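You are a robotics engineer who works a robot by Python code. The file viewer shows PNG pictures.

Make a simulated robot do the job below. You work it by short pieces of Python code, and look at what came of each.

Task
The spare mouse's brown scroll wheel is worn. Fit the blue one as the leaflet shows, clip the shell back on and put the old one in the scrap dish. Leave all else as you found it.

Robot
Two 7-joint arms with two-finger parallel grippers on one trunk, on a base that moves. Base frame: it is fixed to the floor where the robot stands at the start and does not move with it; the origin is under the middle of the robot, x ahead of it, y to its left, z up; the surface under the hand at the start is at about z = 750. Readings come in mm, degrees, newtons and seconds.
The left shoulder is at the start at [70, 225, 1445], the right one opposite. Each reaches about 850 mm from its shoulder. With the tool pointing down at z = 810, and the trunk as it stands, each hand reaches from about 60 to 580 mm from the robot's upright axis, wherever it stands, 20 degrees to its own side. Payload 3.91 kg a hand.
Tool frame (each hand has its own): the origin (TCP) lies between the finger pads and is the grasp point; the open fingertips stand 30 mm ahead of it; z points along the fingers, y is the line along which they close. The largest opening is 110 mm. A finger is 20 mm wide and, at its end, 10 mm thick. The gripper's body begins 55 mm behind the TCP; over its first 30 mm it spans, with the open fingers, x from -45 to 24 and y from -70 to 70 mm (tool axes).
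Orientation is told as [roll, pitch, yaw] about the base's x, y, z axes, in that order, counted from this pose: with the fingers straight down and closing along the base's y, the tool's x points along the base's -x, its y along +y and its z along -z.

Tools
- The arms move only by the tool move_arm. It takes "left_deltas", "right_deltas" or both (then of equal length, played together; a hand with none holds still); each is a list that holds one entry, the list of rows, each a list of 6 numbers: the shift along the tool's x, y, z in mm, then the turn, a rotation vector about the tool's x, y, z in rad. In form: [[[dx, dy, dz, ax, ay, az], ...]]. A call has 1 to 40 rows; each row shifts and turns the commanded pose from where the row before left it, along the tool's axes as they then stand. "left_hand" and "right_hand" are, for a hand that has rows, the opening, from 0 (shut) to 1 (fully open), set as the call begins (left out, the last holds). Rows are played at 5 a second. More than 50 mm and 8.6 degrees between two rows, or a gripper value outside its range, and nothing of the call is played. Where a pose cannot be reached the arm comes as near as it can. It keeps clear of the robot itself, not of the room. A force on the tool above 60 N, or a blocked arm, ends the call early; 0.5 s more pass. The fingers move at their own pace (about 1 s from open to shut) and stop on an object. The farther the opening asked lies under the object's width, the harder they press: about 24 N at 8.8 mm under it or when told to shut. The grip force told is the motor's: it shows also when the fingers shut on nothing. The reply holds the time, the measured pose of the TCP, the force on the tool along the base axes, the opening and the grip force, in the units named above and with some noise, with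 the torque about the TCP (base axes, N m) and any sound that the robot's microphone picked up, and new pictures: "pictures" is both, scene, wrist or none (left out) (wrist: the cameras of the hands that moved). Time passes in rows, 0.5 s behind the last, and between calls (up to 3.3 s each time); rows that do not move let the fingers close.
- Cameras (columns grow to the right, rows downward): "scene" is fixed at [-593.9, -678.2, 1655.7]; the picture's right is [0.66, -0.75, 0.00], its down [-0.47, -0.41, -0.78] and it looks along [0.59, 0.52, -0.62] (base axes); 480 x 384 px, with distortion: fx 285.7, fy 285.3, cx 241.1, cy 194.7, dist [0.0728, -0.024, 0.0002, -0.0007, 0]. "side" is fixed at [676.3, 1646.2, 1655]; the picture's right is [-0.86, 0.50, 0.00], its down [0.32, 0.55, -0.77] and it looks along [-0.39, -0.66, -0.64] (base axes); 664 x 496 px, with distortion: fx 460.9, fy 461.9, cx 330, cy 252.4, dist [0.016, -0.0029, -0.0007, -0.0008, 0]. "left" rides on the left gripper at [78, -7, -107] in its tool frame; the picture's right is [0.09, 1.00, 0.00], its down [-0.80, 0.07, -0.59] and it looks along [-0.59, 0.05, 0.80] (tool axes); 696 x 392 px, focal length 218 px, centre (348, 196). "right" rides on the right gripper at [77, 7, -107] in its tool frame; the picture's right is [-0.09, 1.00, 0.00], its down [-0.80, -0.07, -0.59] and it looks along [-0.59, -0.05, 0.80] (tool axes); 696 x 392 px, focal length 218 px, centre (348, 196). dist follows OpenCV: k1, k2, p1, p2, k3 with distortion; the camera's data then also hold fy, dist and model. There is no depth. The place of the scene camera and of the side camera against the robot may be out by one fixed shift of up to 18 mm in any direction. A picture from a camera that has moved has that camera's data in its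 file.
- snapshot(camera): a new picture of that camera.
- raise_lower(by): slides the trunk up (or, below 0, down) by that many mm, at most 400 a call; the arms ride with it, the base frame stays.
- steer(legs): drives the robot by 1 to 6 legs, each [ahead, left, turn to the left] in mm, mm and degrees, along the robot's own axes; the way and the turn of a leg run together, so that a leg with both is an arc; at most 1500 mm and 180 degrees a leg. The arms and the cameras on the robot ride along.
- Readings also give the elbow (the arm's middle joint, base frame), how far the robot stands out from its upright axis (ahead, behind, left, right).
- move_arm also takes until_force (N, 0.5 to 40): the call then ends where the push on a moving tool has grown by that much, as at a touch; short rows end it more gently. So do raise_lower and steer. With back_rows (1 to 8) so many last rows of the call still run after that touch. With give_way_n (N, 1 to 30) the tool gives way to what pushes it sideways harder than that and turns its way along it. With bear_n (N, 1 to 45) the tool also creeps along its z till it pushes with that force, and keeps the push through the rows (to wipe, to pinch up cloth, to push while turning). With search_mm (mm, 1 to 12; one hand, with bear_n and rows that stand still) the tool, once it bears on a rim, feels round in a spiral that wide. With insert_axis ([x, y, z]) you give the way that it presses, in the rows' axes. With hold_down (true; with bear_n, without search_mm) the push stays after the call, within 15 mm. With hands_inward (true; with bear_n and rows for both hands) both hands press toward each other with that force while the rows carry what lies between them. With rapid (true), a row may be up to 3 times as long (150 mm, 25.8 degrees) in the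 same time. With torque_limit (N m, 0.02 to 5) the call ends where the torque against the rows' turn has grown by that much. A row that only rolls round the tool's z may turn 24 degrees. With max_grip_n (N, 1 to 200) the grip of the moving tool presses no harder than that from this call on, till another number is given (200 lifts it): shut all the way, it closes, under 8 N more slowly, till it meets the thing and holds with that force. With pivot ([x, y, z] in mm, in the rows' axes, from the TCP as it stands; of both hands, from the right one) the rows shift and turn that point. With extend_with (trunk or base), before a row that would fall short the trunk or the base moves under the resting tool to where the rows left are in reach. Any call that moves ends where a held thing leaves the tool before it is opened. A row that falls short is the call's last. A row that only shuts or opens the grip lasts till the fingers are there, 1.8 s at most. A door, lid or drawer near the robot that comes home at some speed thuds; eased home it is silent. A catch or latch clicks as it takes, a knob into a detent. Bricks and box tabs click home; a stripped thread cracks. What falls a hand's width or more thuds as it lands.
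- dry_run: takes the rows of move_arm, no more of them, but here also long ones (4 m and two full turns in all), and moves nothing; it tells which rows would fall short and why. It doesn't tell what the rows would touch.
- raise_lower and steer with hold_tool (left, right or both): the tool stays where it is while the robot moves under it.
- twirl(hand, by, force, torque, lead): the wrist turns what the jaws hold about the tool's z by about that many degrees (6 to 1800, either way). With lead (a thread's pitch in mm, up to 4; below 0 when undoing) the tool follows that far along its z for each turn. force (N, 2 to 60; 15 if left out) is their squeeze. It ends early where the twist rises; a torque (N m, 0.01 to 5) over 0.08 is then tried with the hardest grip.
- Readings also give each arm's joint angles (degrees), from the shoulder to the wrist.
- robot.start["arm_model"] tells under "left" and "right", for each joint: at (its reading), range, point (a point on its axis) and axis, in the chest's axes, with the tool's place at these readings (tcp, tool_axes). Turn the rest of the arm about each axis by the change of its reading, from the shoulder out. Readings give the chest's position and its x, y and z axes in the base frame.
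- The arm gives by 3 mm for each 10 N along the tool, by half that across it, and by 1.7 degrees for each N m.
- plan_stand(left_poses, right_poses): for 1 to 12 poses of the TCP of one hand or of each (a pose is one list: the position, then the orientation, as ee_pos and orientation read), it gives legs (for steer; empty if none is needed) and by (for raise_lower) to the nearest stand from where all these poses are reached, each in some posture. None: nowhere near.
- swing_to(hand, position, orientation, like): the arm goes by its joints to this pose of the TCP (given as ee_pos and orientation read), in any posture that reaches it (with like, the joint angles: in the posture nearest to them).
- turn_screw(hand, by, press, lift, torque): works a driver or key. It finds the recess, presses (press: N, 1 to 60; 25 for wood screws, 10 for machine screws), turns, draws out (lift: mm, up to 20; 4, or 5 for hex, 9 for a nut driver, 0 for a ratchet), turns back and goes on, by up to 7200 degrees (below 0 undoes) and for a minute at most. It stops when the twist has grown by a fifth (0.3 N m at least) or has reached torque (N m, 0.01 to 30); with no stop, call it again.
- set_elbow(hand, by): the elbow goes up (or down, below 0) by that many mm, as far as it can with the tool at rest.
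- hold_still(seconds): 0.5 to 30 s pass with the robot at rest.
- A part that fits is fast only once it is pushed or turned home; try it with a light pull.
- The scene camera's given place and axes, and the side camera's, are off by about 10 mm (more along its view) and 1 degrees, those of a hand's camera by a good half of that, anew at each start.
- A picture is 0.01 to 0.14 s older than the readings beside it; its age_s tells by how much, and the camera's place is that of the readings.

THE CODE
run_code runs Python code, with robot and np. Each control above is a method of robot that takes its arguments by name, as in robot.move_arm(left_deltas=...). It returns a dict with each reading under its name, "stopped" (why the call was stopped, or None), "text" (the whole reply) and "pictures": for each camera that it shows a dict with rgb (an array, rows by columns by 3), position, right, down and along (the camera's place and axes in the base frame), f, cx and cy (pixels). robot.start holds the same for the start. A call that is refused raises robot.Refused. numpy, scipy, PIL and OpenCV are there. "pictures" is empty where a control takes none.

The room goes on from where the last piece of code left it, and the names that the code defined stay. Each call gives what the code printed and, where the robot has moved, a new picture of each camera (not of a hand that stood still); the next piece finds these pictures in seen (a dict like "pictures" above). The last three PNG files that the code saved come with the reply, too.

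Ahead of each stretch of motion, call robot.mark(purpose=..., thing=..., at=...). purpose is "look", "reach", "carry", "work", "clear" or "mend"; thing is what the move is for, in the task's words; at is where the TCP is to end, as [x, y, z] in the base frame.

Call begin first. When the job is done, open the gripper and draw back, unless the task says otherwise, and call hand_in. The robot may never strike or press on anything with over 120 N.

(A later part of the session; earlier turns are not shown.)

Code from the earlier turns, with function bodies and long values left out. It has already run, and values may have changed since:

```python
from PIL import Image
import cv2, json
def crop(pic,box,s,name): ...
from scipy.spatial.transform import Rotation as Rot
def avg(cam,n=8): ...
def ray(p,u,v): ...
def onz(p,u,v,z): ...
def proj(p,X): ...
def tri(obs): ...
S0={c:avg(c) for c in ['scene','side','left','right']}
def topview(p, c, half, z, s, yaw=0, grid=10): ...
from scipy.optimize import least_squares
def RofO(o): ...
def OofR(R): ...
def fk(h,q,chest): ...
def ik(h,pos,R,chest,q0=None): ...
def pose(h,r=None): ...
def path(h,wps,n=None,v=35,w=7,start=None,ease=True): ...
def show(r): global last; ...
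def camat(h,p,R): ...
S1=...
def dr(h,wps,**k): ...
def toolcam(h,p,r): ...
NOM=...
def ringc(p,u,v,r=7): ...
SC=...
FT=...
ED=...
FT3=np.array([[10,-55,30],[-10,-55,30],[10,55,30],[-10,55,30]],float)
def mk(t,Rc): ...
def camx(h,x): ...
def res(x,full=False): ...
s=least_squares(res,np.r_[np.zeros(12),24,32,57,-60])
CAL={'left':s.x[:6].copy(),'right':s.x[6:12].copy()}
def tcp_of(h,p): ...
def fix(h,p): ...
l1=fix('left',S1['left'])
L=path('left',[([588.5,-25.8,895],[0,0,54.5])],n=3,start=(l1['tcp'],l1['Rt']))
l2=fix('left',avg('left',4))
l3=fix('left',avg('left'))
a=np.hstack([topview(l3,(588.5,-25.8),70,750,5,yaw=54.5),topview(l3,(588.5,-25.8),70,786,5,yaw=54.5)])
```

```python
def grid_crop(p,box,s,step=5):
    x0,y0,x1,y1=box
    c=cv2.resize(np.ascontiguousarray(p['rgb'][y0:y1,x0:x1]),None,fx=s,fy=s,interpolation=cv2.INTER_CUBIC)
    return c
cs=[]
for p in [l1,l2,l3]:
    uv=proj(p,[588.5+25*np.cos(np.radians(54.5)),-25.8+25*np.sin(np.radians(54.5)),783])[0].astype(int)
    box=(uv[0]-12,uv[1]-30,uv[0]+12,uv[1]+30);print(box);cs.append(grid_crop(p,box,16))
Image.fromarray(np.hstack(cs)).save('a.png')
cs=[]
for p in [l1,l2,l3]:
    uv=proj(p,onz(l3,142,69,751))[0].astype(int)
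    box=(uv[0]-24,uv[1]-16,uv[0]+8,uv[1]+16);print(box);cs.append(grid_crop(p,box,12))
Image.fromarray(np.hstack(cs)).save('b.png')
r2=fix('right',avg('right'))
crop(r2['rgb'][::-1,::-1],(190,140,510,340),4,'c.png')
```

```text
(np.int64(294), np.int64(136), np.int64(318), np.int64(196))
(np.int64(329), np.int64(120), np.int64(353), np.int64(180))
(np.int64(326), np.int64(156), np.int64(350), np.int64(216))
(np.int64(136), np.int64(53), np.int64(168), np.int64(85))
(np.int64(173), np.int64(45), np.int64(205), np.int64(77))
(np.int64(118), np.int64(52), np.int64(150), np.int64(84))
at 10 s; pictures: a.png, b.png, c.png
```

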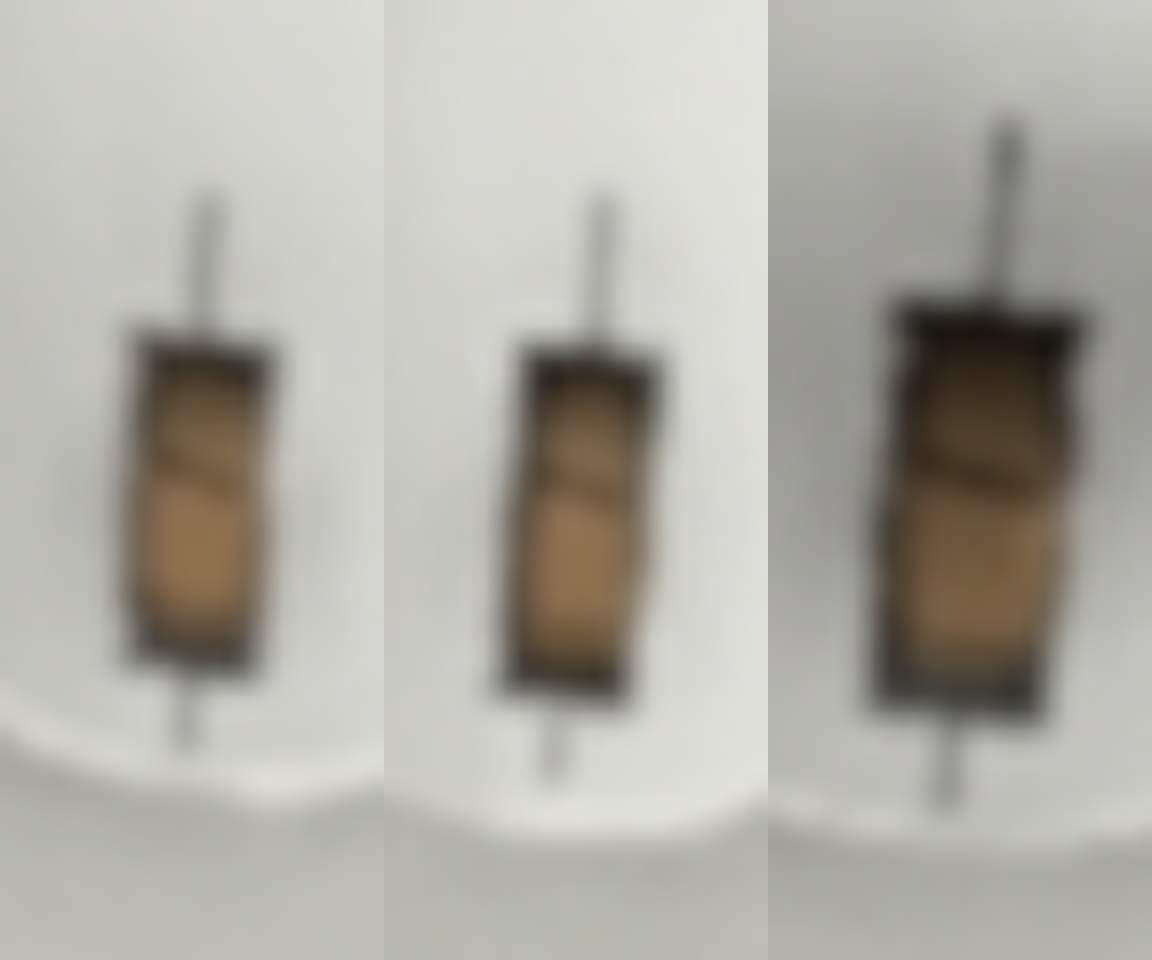

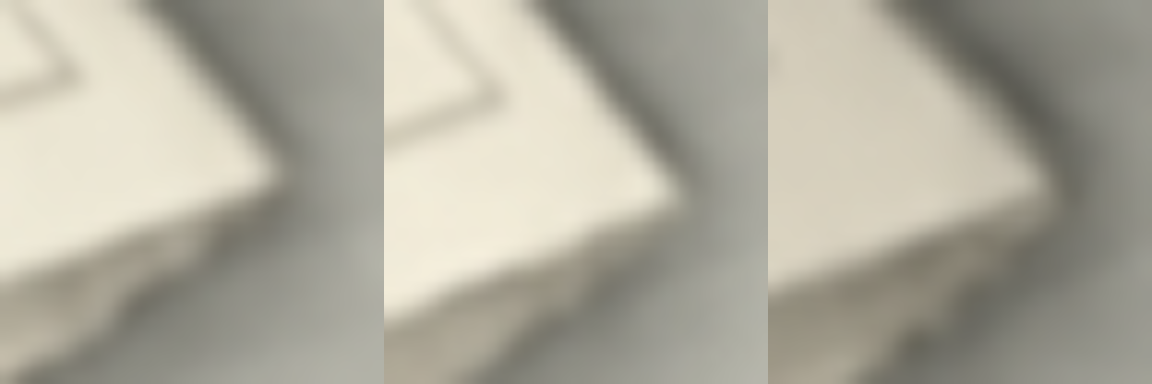

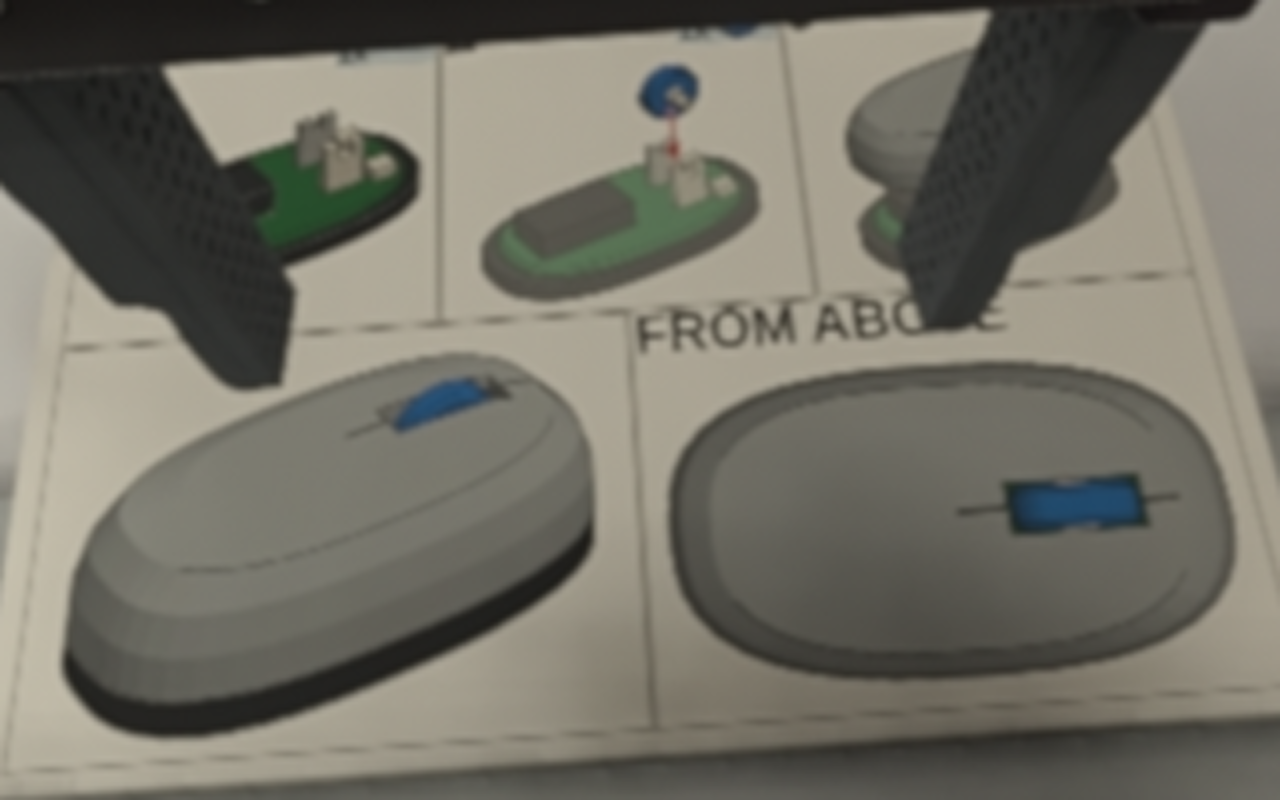

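```python
def T3(pts,boxes,s,w,cams):
    return tri([(c,b[0]+(p[0]-i*w)/s,b[1]+p[1]/s) for i,(c,p,b) in enumerate(zip(cams,pts,boxes))])
B=[(294,136),(329,120),(326,156)]
M0=np.array([588.5,-25.8]);HD=54.5
def ab(X,c=None,hd=None):
    c=M0 if c is None else c;t=np.radians(HD if hd is None else hd);d=X[:2]-c
    return np.round([d[0]*np.cos(t)+d[1]*np.sin(t),-d[0]*np.sin(t)+d[1]*np.cos(t),X[2]],1)
for nm,pts in [('line0',[(208,190),(604,190),(1008,118)]),('slot0',[(201,335),(593,346),(991,303)]),('slot1',[(190,673),(565,703),(957,722)]),('line1',[(185,752),(553,783),(945,810)])]:
    X,e=T3(pts,B,16,384,[l1,l2,l3]);print(nm,ab(X),e)
X,e=T3([(290,178),(688,200),(1052,185)],[(136,53),(173,45),(118,52)],12,384,[l1,l2,l3]);print('corner',X,e)
```

```text
line0 [5.000e+00 3.000e-01 7.833e+02] [array([0.4, 0.2]), array([-0.1, -0.5]), array([-0.3,  0.3])]
slot0 [1.520e+01 2.000e-01 7.824e+02] [array([0.5, 0.3]), array([-0.2, -0.5]), array([-0.3,  0.4])]
slot1 [ 4.130e+01 -1.000e-01  7.808e+02] [array([0.4, 0.3]), array([-0.2, -0.5]), array([-0.3,  0.2])]
line1 [ 4.850e+01 -5.000e-01  7.794e+02] [array([0.4, 0.1]), array([-0.1, -0.4]), array([-0.4,  0.3])]
corner [ 679.02716708 -140.59758331  750.48350989] [array([0.3, 0.4]), array([-0.5, -0.8]), array([0.4, 0.5])]
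at 10 s; pictures: none, as the robot has not moved
```

```python
def W(a,b,z,c=None,hd=None):
    c=M0 if c is None else c;t=np.radians(HD if hd is None else hd)
    return np.array([c[0]+a*np.cos(t)-b*np.sin(t),c[1]+a*np.sin(t)+b*np.cos(t),z])
def cur(h):
    return tcp_of(h,robot.snapshot(camera=h)['pictures'][h])
show(robot.raise_lower(by=-36))
p,R=cur('left');print(ab(p))
L=path('left',[(W(2,0.2,788.5),[0,0,54.3])],n=1,start=(p,R))
show(robot.move_arm(left_deltas=[L+[[0]*6]*4],left_hand=0.0))
l4=fix('left',avg('left'));print(ab(l4['tcp']),OofR(l4['Rt']))
crop(l4,(230,40,470,250),4,'a.png')
s4=avg('side');crop(s4,(100,145,160,195),16,'b.png')
```

```text
t 11.3 stopped None
left [587.4, -25.8, 792.4] [0.1, 0.1, 54.6] F [0.2, 0.4, 0.0] T [-0.01, 0.02, 0.02] w 88.0 gf 0.1 q [44.9, -13.4, -20.9, 36.2, -36.0, -80.3, 114.3]
right [571.2, -344.6, 905.5] [0.0, -42.0, 0.0] F [0.7, 0.0, 0.1] T [0.0, 0.02, -0.01] w 110.1 gf 0.1 q [6.3, 5.5, 23.8, 102.4, -43.6, -63.6, 23.6]
chest [4.7, -2.1, 1245.7]
[ -1.    1.5 791.9]
t 12.6 stopped None
left [589.6, -23.4, 788.8] [-0.2, -0.3, 54.5] F [-0.1, 0.0, 0.6] T [-0.02, -0.09, 0.03] w 57.4 gf 23.8 q [45.1, -13.1, -21.6, 35.6, -35.4, -79.4, 113.8]
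right [571.7, -344.7, 905.0] [0.0, -42.0, 0.0] F [0.4, 0.3, -0.1] T [0.0, -0.01, -0.02] w 110.1 gf 0.1 q [6.3, 5.5, 23.8, 102.3, -43.5, -63.5, 23.6]
  > left joints allow a turn about the tool's z of: [310.0, -30.0]
chest [5.1, -2.1, 1245.7]
[  1.8   1.4 788.7] [-0.16496511 -0.23186237 54.46085121]
at 13 s; pictures: scene, right, left, side, a.png, b.png
```

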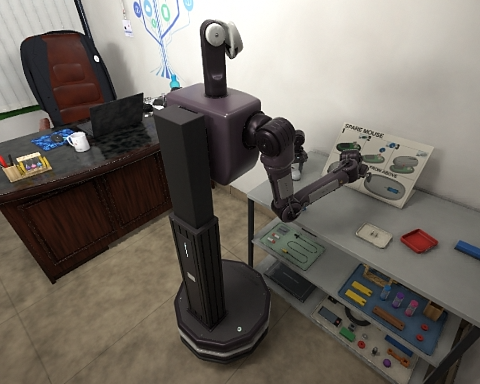

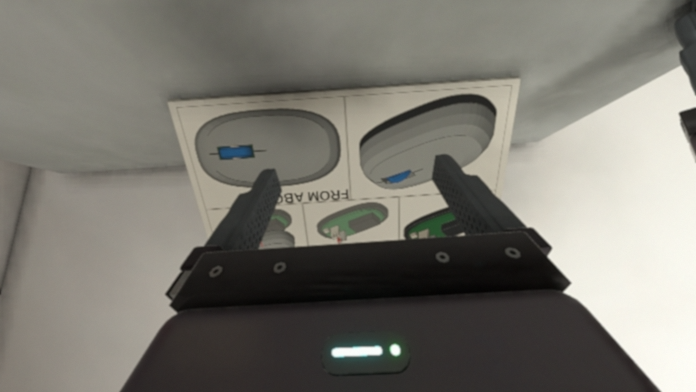

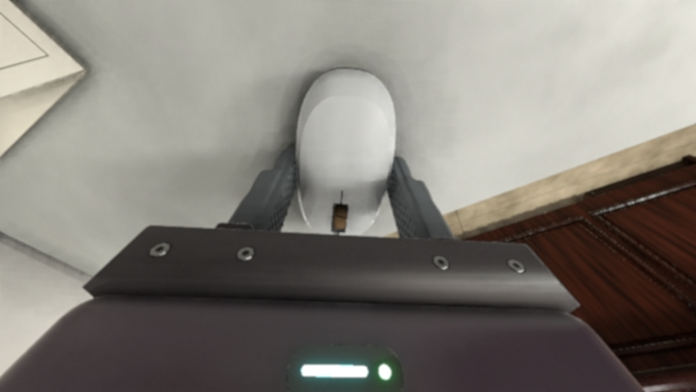

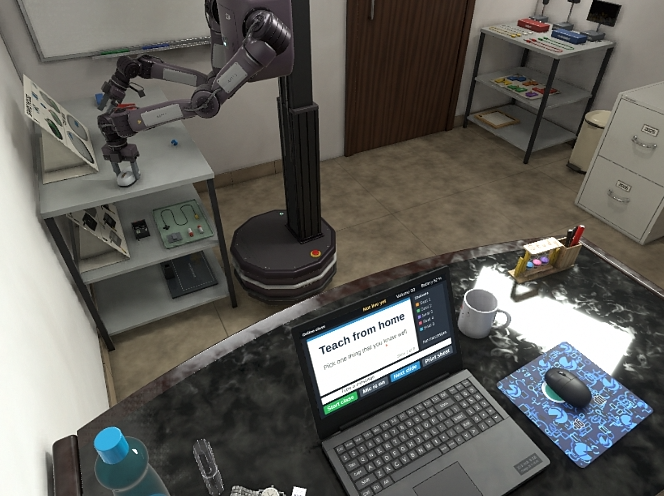

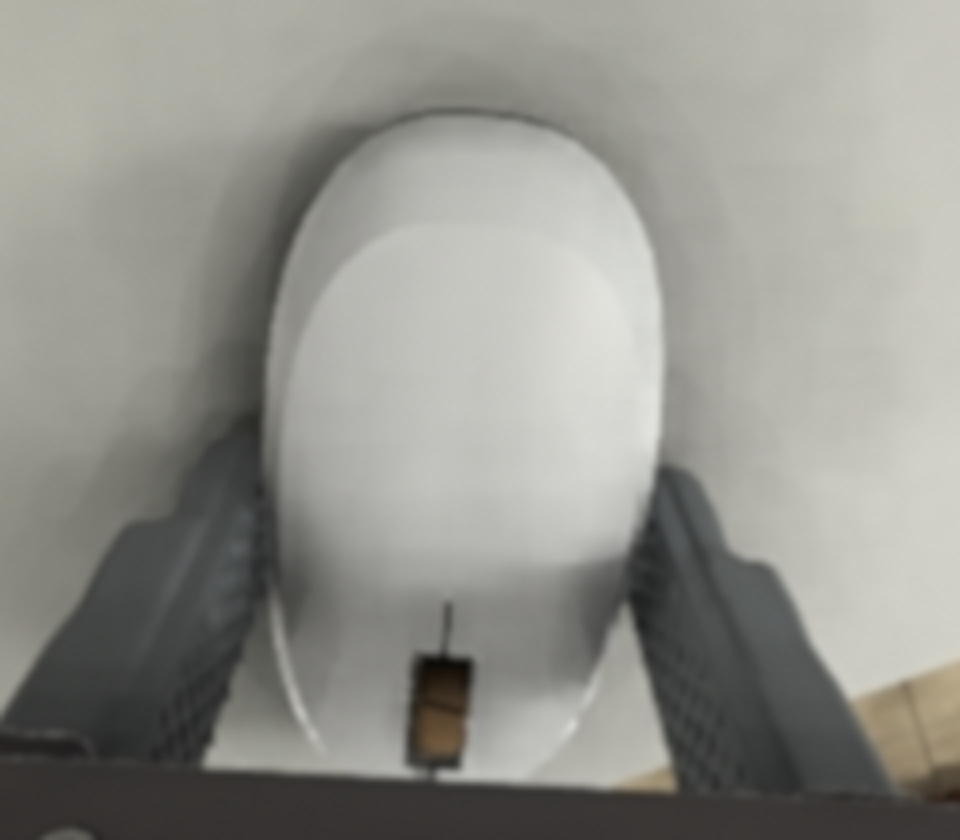

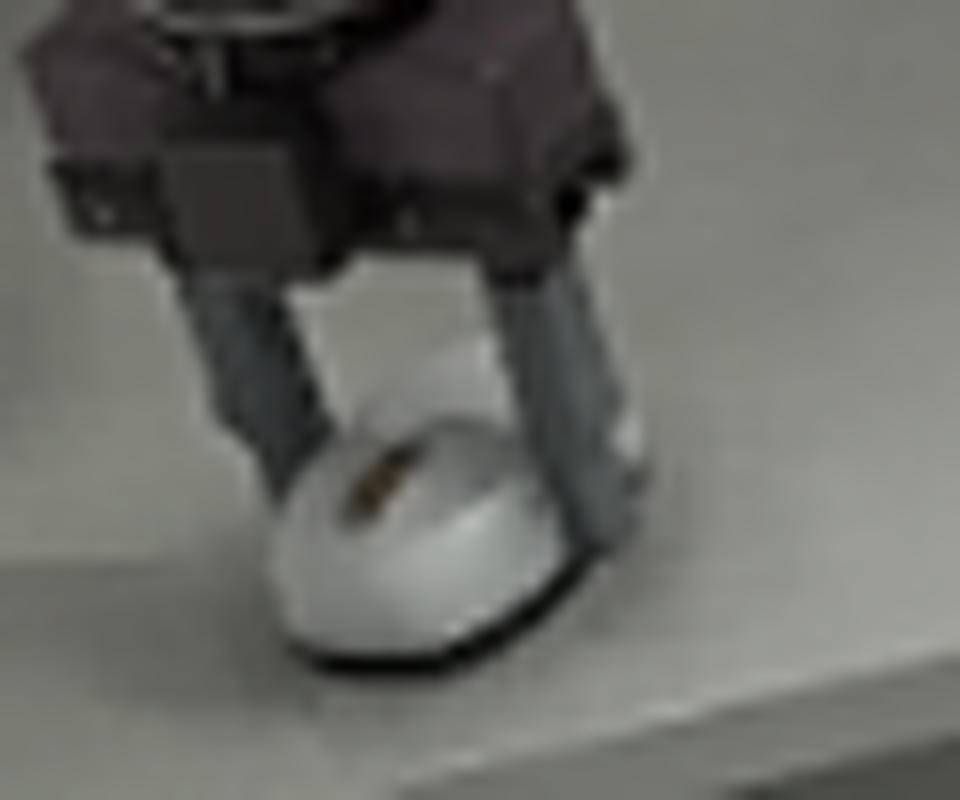

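```python
G0=(l4['tcp'].copy(),l4['Rt'].copy())
robot.mark(purpose='work',thing="spare mouse's shell",at=(G0[0]+[0,0,12]).tolist())
show(robot.move_arm(left_deltas=[[[0,0,-2,0,0,0]]*6]))
l5=fix('left',avg('left'));print(ab(l5['tcp']),OofR(l5['Rt']))
crop(l5,(230,20,470,250),4,'a.png')
s5=avg('side');crop(s5,(100,145,160,195),16,'b.png')
```

```text
t 14.3 stopped None
left [589.4, -23.7, 800.2] [-0.1, -0.3, 54.5] F [0.4, 0.2, -0.9] T [0.01, -0.01, 0.04] w 57.4 gf 23.9 q [44.5, -13.2, -20.3, 38.1, -36.7, -81.9, 114.4]
right [571.7, -344.6, 905.0] [0.0, -42.0, 0.0] F [-0.1, 0.2, -0.5] T [0.02, 0.0, -0.02] w 110.1 gf 0.1 q [6.3, 5.5, 23.8, 102.4, -43.5, -63.5, 23.6]
  > left joints allow a turn about the tool's z of: [310.0, -30.0]
chest [5.2, -2.2, 1245.7]
[2.600e+00 8.000e-01 8.002e+02] [-0.12558996 -0.29804811 54.374358  ]
at 14 s; pictures: scene, left, side, a.png, b.png
```

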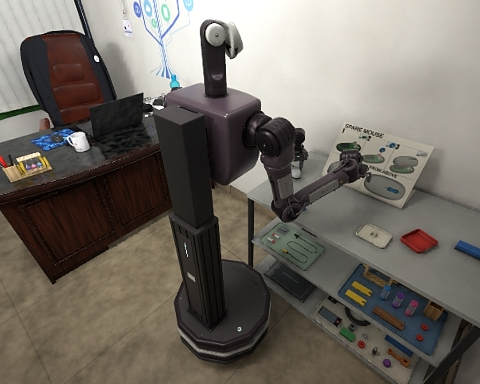

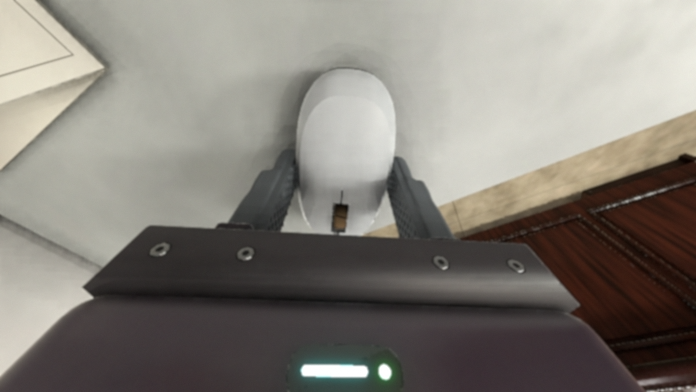

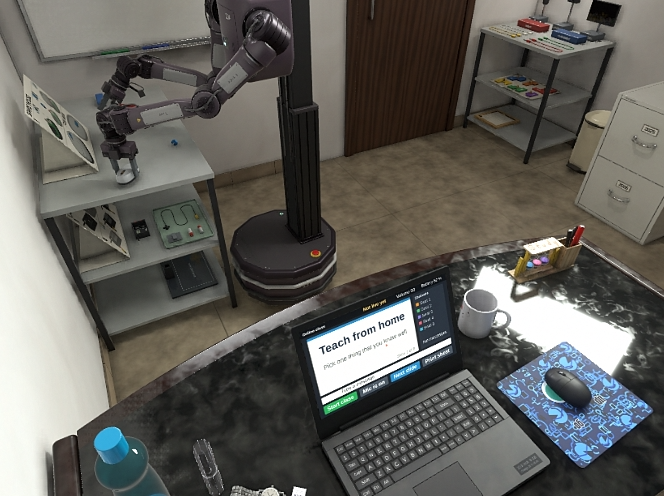

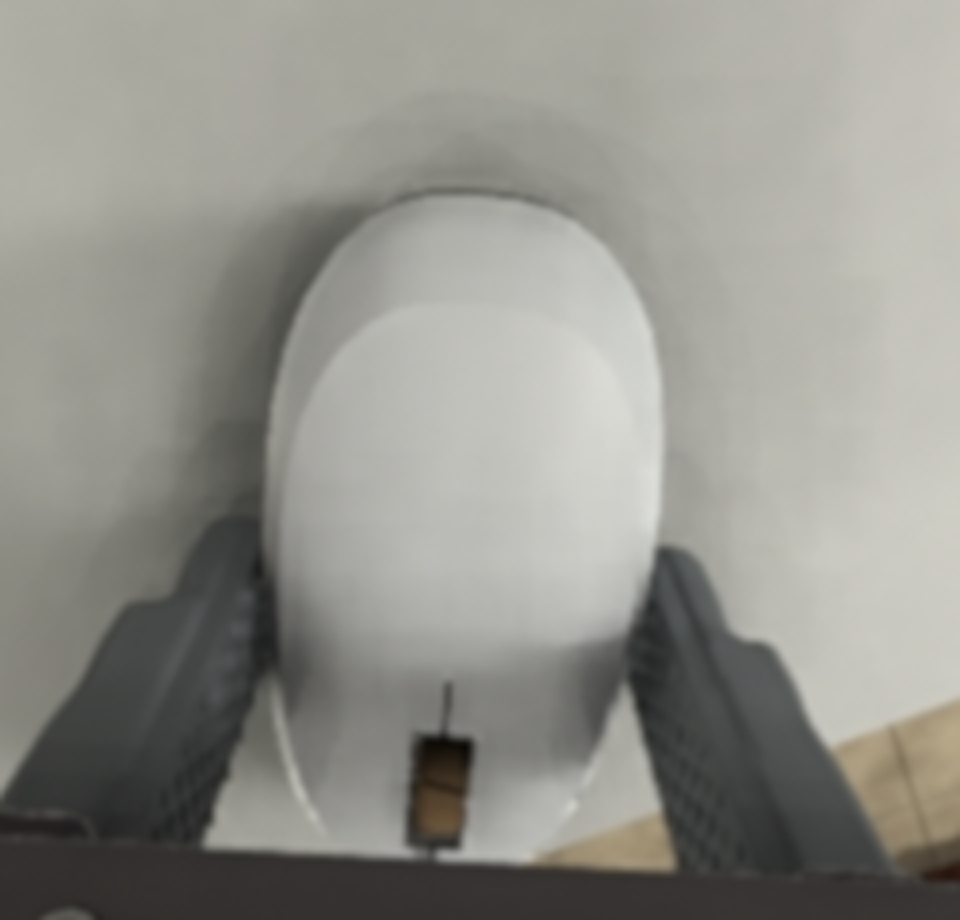

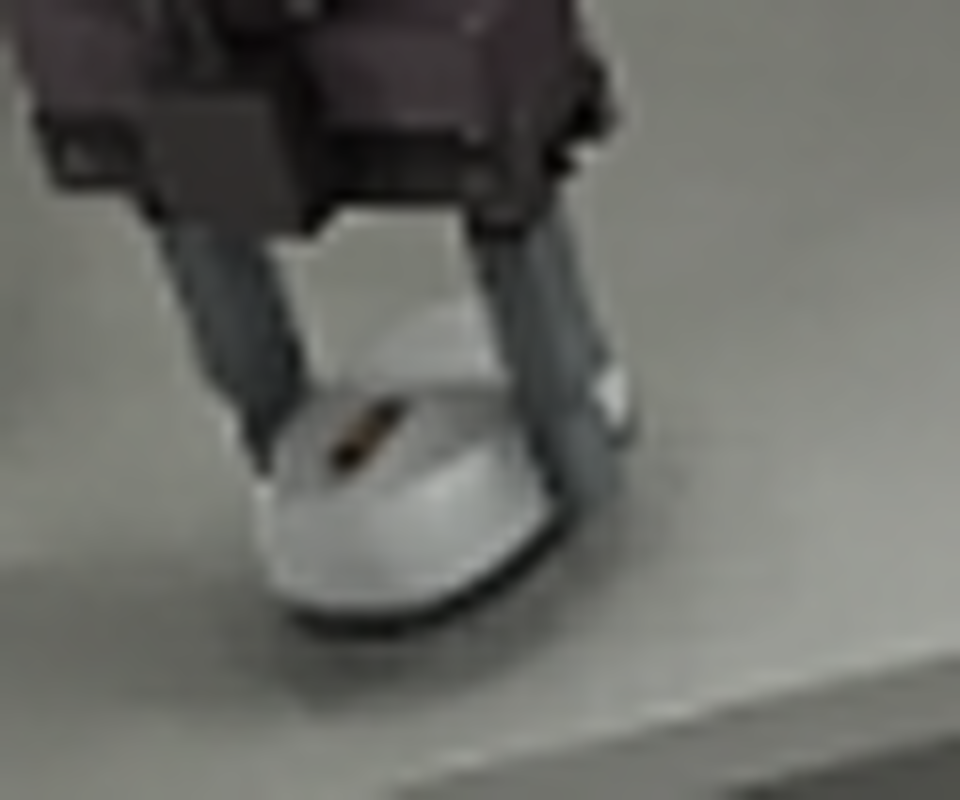

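```python
def dr2(Lw,Rw,n,**k):
    L=path('left',Lw,n=n,start=cur('left'));Rr=path('right',Rw,n=n,start=cur('right'))
    return robot.dry_run(left_deltas=[L],right_deltas=[Rr])['text']
def rpose(C,H,pitch,a=28,z=785.5):
    R=RofO([0,pitch,H+180]);return W(a,0,z,np.array(C),H)-R@np.array([10,0,30.]),R
for C,H,pitch in [((500,-20),-100,-55),((520,-20),-115,-55),((480,-10),-90,-55),((540,-25),-120,-60),((500,-20),-100,-62)]:
    pl=W(2,0,788.7,np.array(C),H);pr,Rr_=rpose(C,H,pitch)
    pre=pr+W(70,0,40,np.zeros(2),H)
    t=dr2([((pl+G0[0])/2+[0,0,35],[0,0,(54+H)/2]),(pl+[0,0,20],[0,0,H]),(pl,[0,0,H])],[(pre,Rr_),(pr+[0,0,10],Rr_),(pr,Rr_)],36)
    print(C,H,pitch,pr.round(),t[:420])
```

```text
(500, -20) -100 -55 [492. -66. 811.] every row is in reach
(520, -20) -115 -55 [500. -62. 811.] every row is in reach
(480, -10) -90 -55 [480. -57. 811.] every row is in reach
(540, -25) -120 -60 [516. -67. 809.] every row is in reach
(500, -20) -100 -62 [491. -69. 808.] every row is in reach
at 14 s; pictures: scene, side
```

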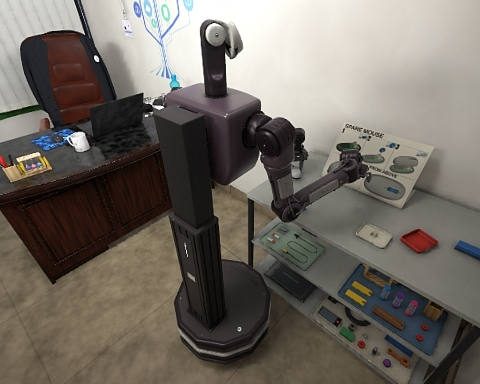

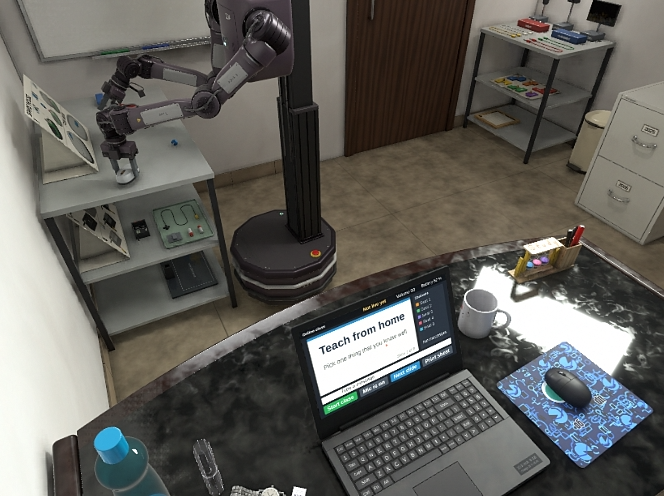

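```python
M_orig=(M0.copy(),HD)
C=np.array([510.,-25]);H=-105.
pl=W(2,0,789.0,C,H);pr,Rr_=rpose(C,H,-55)
pre=pr+W(45,0,18,np.zeros(2),H)
Lw=[((pl+G0[0])/2+[0,0,28],[0,0,(54+H)/2]),(pl+[0,0,10],[0,0,H+4]),(pl,[0,0,H])]
L=path('left',Lw,n=26,start=cur('left'),v=8);Rr=path('right',[(pre,Rr_)],n=26,start=cur('right'))
print(np.abs(np.array(L)).max(0),np.degrees(np.abs(np.array(L))[:,5].max()))
d=robot.dry_run(left_deltas=[L],right_deltas=[Rr])['text'];print(d)
if 'every row' in d:
    robot.mark(purpose='carry',thing='spare mouse',at=pl.tolist())
    show(robot.move_arm(left_deltas=[L],right_deltas=[Rr],right_hand=0.0))
    M0,HD=C,H
    l6=fix('left',avg('left'));r6=fix('right',avg('right'))
    print(ab(l6['tcp']),OofR(l6['Rt']),ab(r6['tcp']),OofR(r6['Rt']))
    crop(r6['rgb'][::-1,::-1],(260,150,440,310),6,'a.png')
```

```text
[3.97814791e+00 4.17803848e+00 5.07008835e+00 1.73032951e-04
 5.62875820e-04 1.34816009e-01] 7.72438835252892
every row is in reach
t 19.7 stopped None
left [509.9, -27.0, 790.1] [-0.1, 0.1, -105.0] F [-0.2, 0.2, -0.8] T [0.0, -0.01, -0.01] w 57.4 gf 23.5 q [42.7, -7.2, -34.5, 47.3, -81.2, -71.8, 6.6]
right [486.4, -112.4, 829.4] [0.3, -55.0, 74.5] F [0.1, 0.5, 0.7] T [-0.02, 0.02, -0.02] w 0.2 gf 16.6 q [10.9, 23.8, -7.9, 83.9, -74.7, -12.0, 10.2]
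  > left joints allow a turn about the tool's z of: [240.0, -70.0]
  > right joints allow a turn about the tool's z of: [160.0, -200.0]
chest [4.3, -1.4, 1243.2]
[3.300e+00 5.000e-01 7.883e+02] [  -0.29338033    0.10572606 -104.93485514] [9.020e+01 7.000e-01 8.281e+02] [  0.28426064 -54.87479818  74.57586665]
at 20 s; pictures: scene, right, left, side, a.png
```

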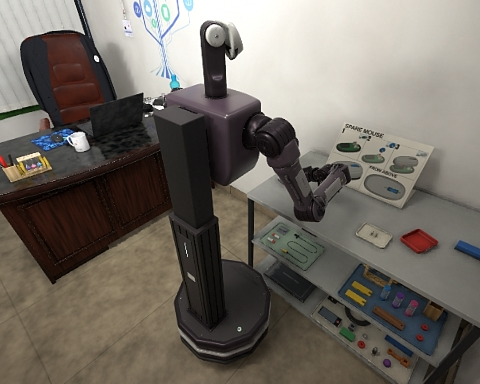

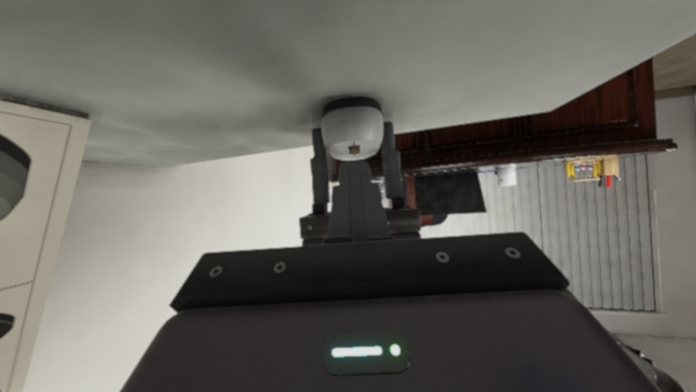

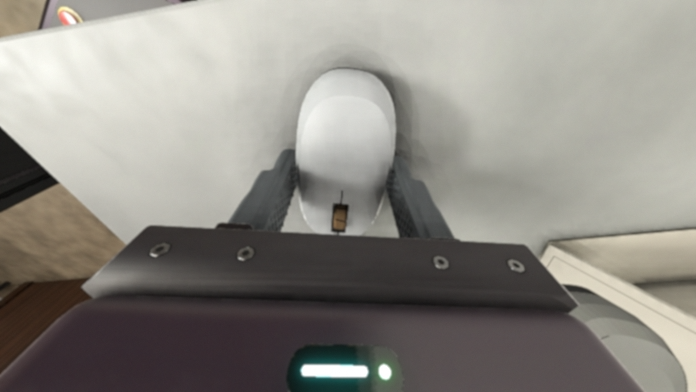

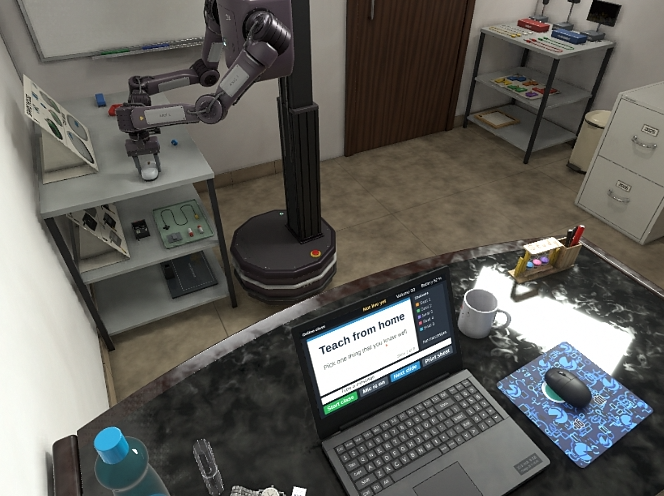

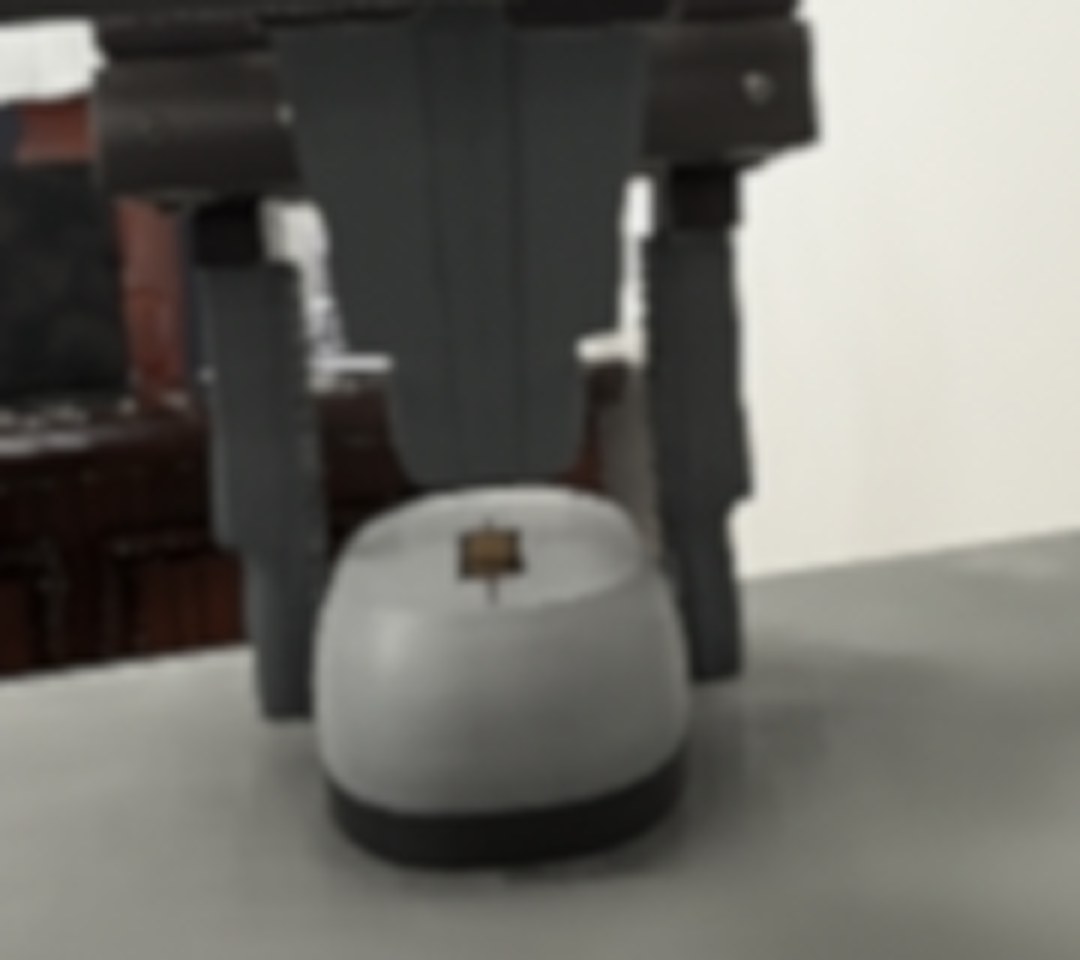

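```python
def ona(p,u,v,a):
    o,d=ray(p,u,v);t=np.radians(HD);n=np.array([np.cos(t),np.sin(t),0])
    return o+d*(a-(o-np.r_[M0,0])@n)/(d@n)
def uv6(X,Y): return 696-(260+X/6),392-(150+Y/6)
print(ab(r6['position']))
print('base bottom on z750',ab(onz(r6,*uv6(500,866),750)))
for a in [53,56]:
    print(a,'base bottom',ab(ona(r6,*uv6(500,866),a)),'base top',ab(ona(r6,*uv6(500,812),a)))
print('tips',ab(ona(r6,*uv6(310,718),13.3)),ab(ona(r6,*uv6(692,680),13.3)))
print('slot near',ab(ona(r6,*uv6(491,578),42.8)),'far',ab(ona(r6,*uv6(490,531),16.7)),'wheel top',ab(ona(r6,*uv6(490,531),28)))
print('own tip',ab(r6['tcp']+r6['Rt']@[10,0,30]),proj(r6,r6['tcp']+r6['Rt']@[10,0,30]),uv6(490,480))
im=cv2.resize(r6['rgb'][80:180,310:400],None,fx=10,fy=10,interpolation=cv2.INTER_CUBIC)
im=np.clip((im/255.)**0.7*255*1.2,0,255).astype(np.uint8)
th=np.linspace(0,2*np.pi,200);n=2.7
for z,col in [(750,(255,0,0)),(756,(0,255,0))]:
    pts=np.array([W(3.3+52*np.sign(np.cos(t))*abs(np.cos(t))**(2/n),0.5+29.5*np.sign(np.sin(t))*abs(np.sin(t))**(2/n),z) for t in th])
    for u,v in proj(r6,pts): cv2.circle(im,(int((u-310)*10),int((v-80)*10)),1,col,-1)
Image.fromarray(im[::-1,::-1]).save('a.png')
```

```text
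[ 2.200e+02 -7.000e-01  8.237e+02]
base bottom on z750 [ 48.7  -1.9 750. ]
53 base bottom [ 53.   -1.8 751.9] base top [ 53.   -1.3 758.6]
56 base bottom [ 56.   -1.8 753.2] base top [ 56.   -1.3 759.8]
tips [ 13.3 -29.8 760.6] [ 13.3  30.5 760.9]
slot near [ 4.28e+01 -1.00e-01  7.86e+02] far [1.670e+01 4.000e-01 7.877e+02] wheel top [2.800e+01 4.000e-01 7.897e+02]
own tip [7.140e+01 7.000e-01 8.026e+02] [[354.0268788  161.26537547]] (354.3333333333333, 162.0)
at 20 s; pictures: a.png
```

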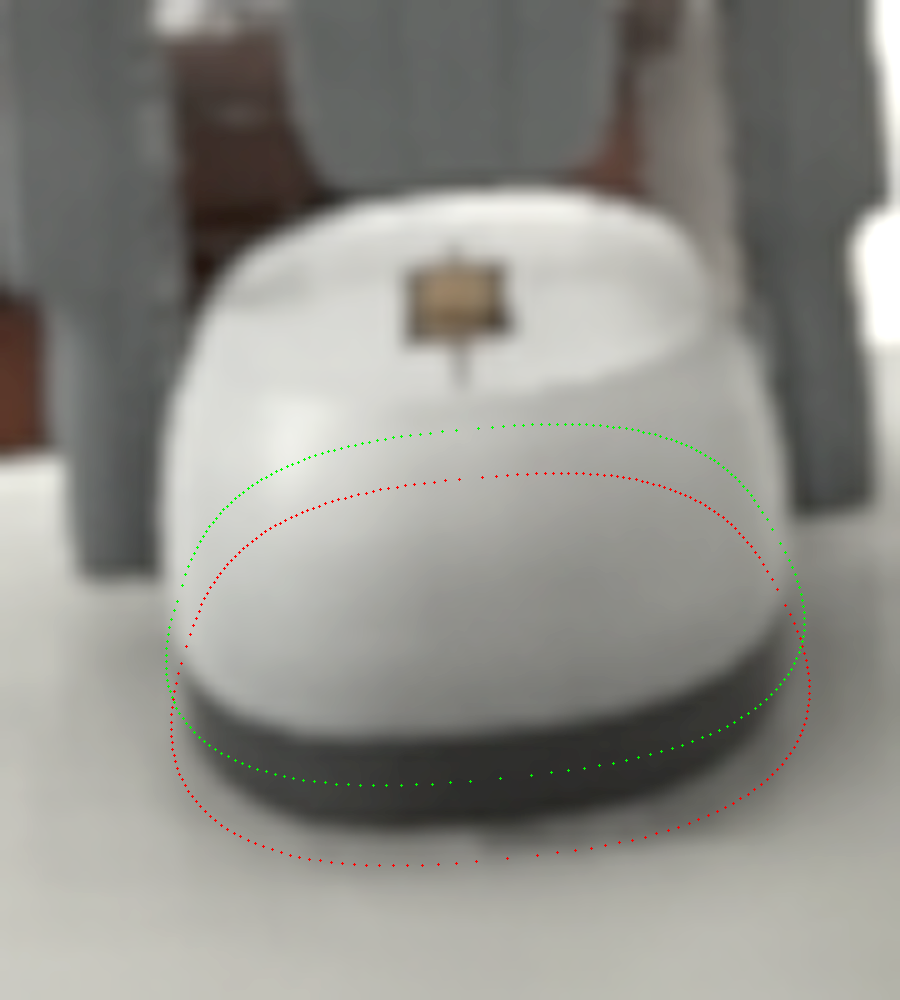

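```python
Rroll=RofO([0,-55,H+180])@Rot.from_euler('z',45,degrees=True).as_matrix()
cs=[np.array([10,s*9.4,29.4]) for s in (1,-1)]
corner=min(cs,key=lambda c:(Rroll@c)[2]);print(corner,OofR(Rroll))
hover=W(34,0.5,799)-Rroll@corner
p0,R0_=cur('right')
Rr=path('right',[(hover,Rroll)],n=9,start=(p0,R0_))
L=[[0]*6,[0]*6,[0,0,-1.6,0,0,0],[0,0,-1.6,0,0,0]]+[[0]*6]*5
touch=W(28,0.5,780)-Rroll@corner
print(robot.dry_run(left_deltas=[L+[[0]*6]*2],right_deltas=[Rr+path('right',[(touch,Rroll)],n=2,start=(hover,Rroll))])['text'])
# clearance of right body corners to left body (a>48 or z<843)
for x in (-45,24):
    for y in (-70,70):
        print([ab(touch+Rroll@np.array([x,y,z])).tolist() for z in (-55,-85)])
print(ab(touch+Rroll@np.array([78,7,-107])))
```

```text
[10.  -9.4 29.4] [ 45.28088561 -35.39626014  14.83756648]
every row is in reach
[[99.4, 82.2, 825.2], [124.0, 82.2, 842.4]]
[[42.6, -16.8, 906.3], [67.2, -16.8, 923.5]]
[[127.4, 33.5, 785.2], [152.0, 33.5, 802.4]]
[[70.6, -65.5, 866.3], [95.2, -65.5, 883.5]]
[160.7 -59.2 828.3]
at 20 s; pictures: scene, side
```

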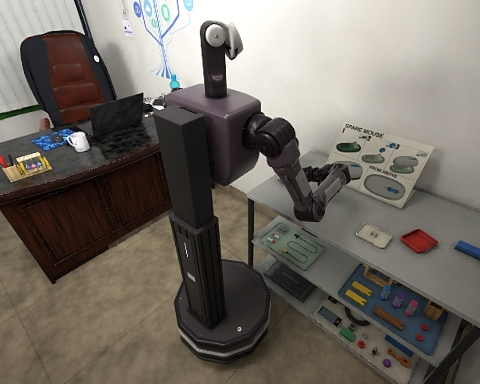

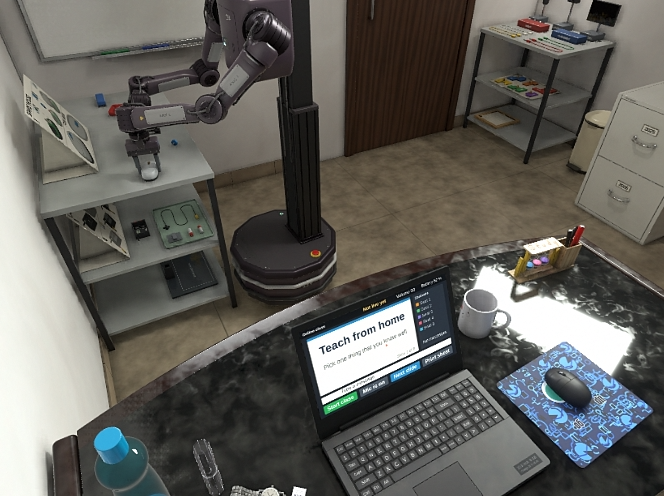

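```python
Rroll=RofO([0,-58,H+180])@Rot.from_euler('z',45,degrees=True).as_matrix()
hover=W(32,0.5,797)-Rroll@corner
robot.mark(purpose='reach',thing="spare mouse's shell and old wheel",at=(l6['tcp']+[0,0,3]).tolist())
Rr=path('right',[(hover,Rroll)],n=9,start=(p0,R0_))
L=[[0]*6,[0]*6,[0]*6,[0,0,-1.6,0,0,0],[0,0,-1.6,0,0,0]]
show(robot.move_arm(left_deltas=[L],right_deltas=[Rr[:5]],left_hand=0.62))
show(robot.move_arm(left_deltas=[[[0]*6]*4],right_deltas=[Rr[5:]],left_hand=0.0))
l7=fix('left',avg('left'));r7=fix('right',avg('right'))
print(ab(l7['tcp']),OofR(l7['Rt']),ab(r7['tcp']+r7['Rt']@corner),OofR(r7['Rt']))
crop(r7['rgb'][::-1,::-1],(260,150,440,310),6,'a.png')
crop(l7,(290,170,400,250),10,'b.png')
```

```text
t 21.1 stopped None
left [510.0, -27.7, 792.0] [0.0, -0.2, -104.8] F [-0.8, -0.7, -0.8] T [0.0, -0.05, 0.0] w 68.4 gf 0.1 q [42.6, -7.2, -34.3, 47.7, -81.8, -71.9, 7.2]
right [493.0, -90.6, 827.8] [34.0, -48.8, 33.6] F [-0.5, 0.1, -0.1] T [-0.02, -0.02, 0.01] w 0.2 gf 16.2 q [12.7, 23.2, -11.7, 82.1, -71.8, -10.0, 35.7]
  > left joints allow a turn about the tool's z of: [240.0, -60.0]
  > right joints allow a turn about the tool's z of: [140.0, -240.0]
chest [4.1, -1.3, 1243.5]
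t 22.8 stopped None
left [510.0, -28.0, 792.4] [-0.2, 0.0, -104.9] F [0.4, 0.5, -0.5] T [-0.01, -0.01, -0.02] w 56.9 gf 24.1 q [42.9, -7.4, -34.2, 47.2, -82.0, -72.1, 7.3]
right [496.4, -73.5, 825.5] [48.8, -36.9, 12.9] F [-0.4, -0.6, -0.3] T [0.01, -0.03, 0.0] w 0.2 gf 16.6 q [12.5, 19.1, -9.8, 80.4, -72.0, -12.5, 52.4]
  > left joints allow a turn about the tool's z of: [240.0, -60.0]
  > right joints allow a turn about the tool's z of: [120.0, -290.0]
chest [4.0, -1.2, 1243.5]
[  3.5   1.  792.8] [-3.23735836e-01 -5.04947383e-02 -1.04841135e+02] [ 3.16e+01 -6.00e-01  7.97e+02] [ 48.59188735 -36.77160365  12.9618196 ]
at 23 s; pictures: scene, right, side, a.png, b.png
```

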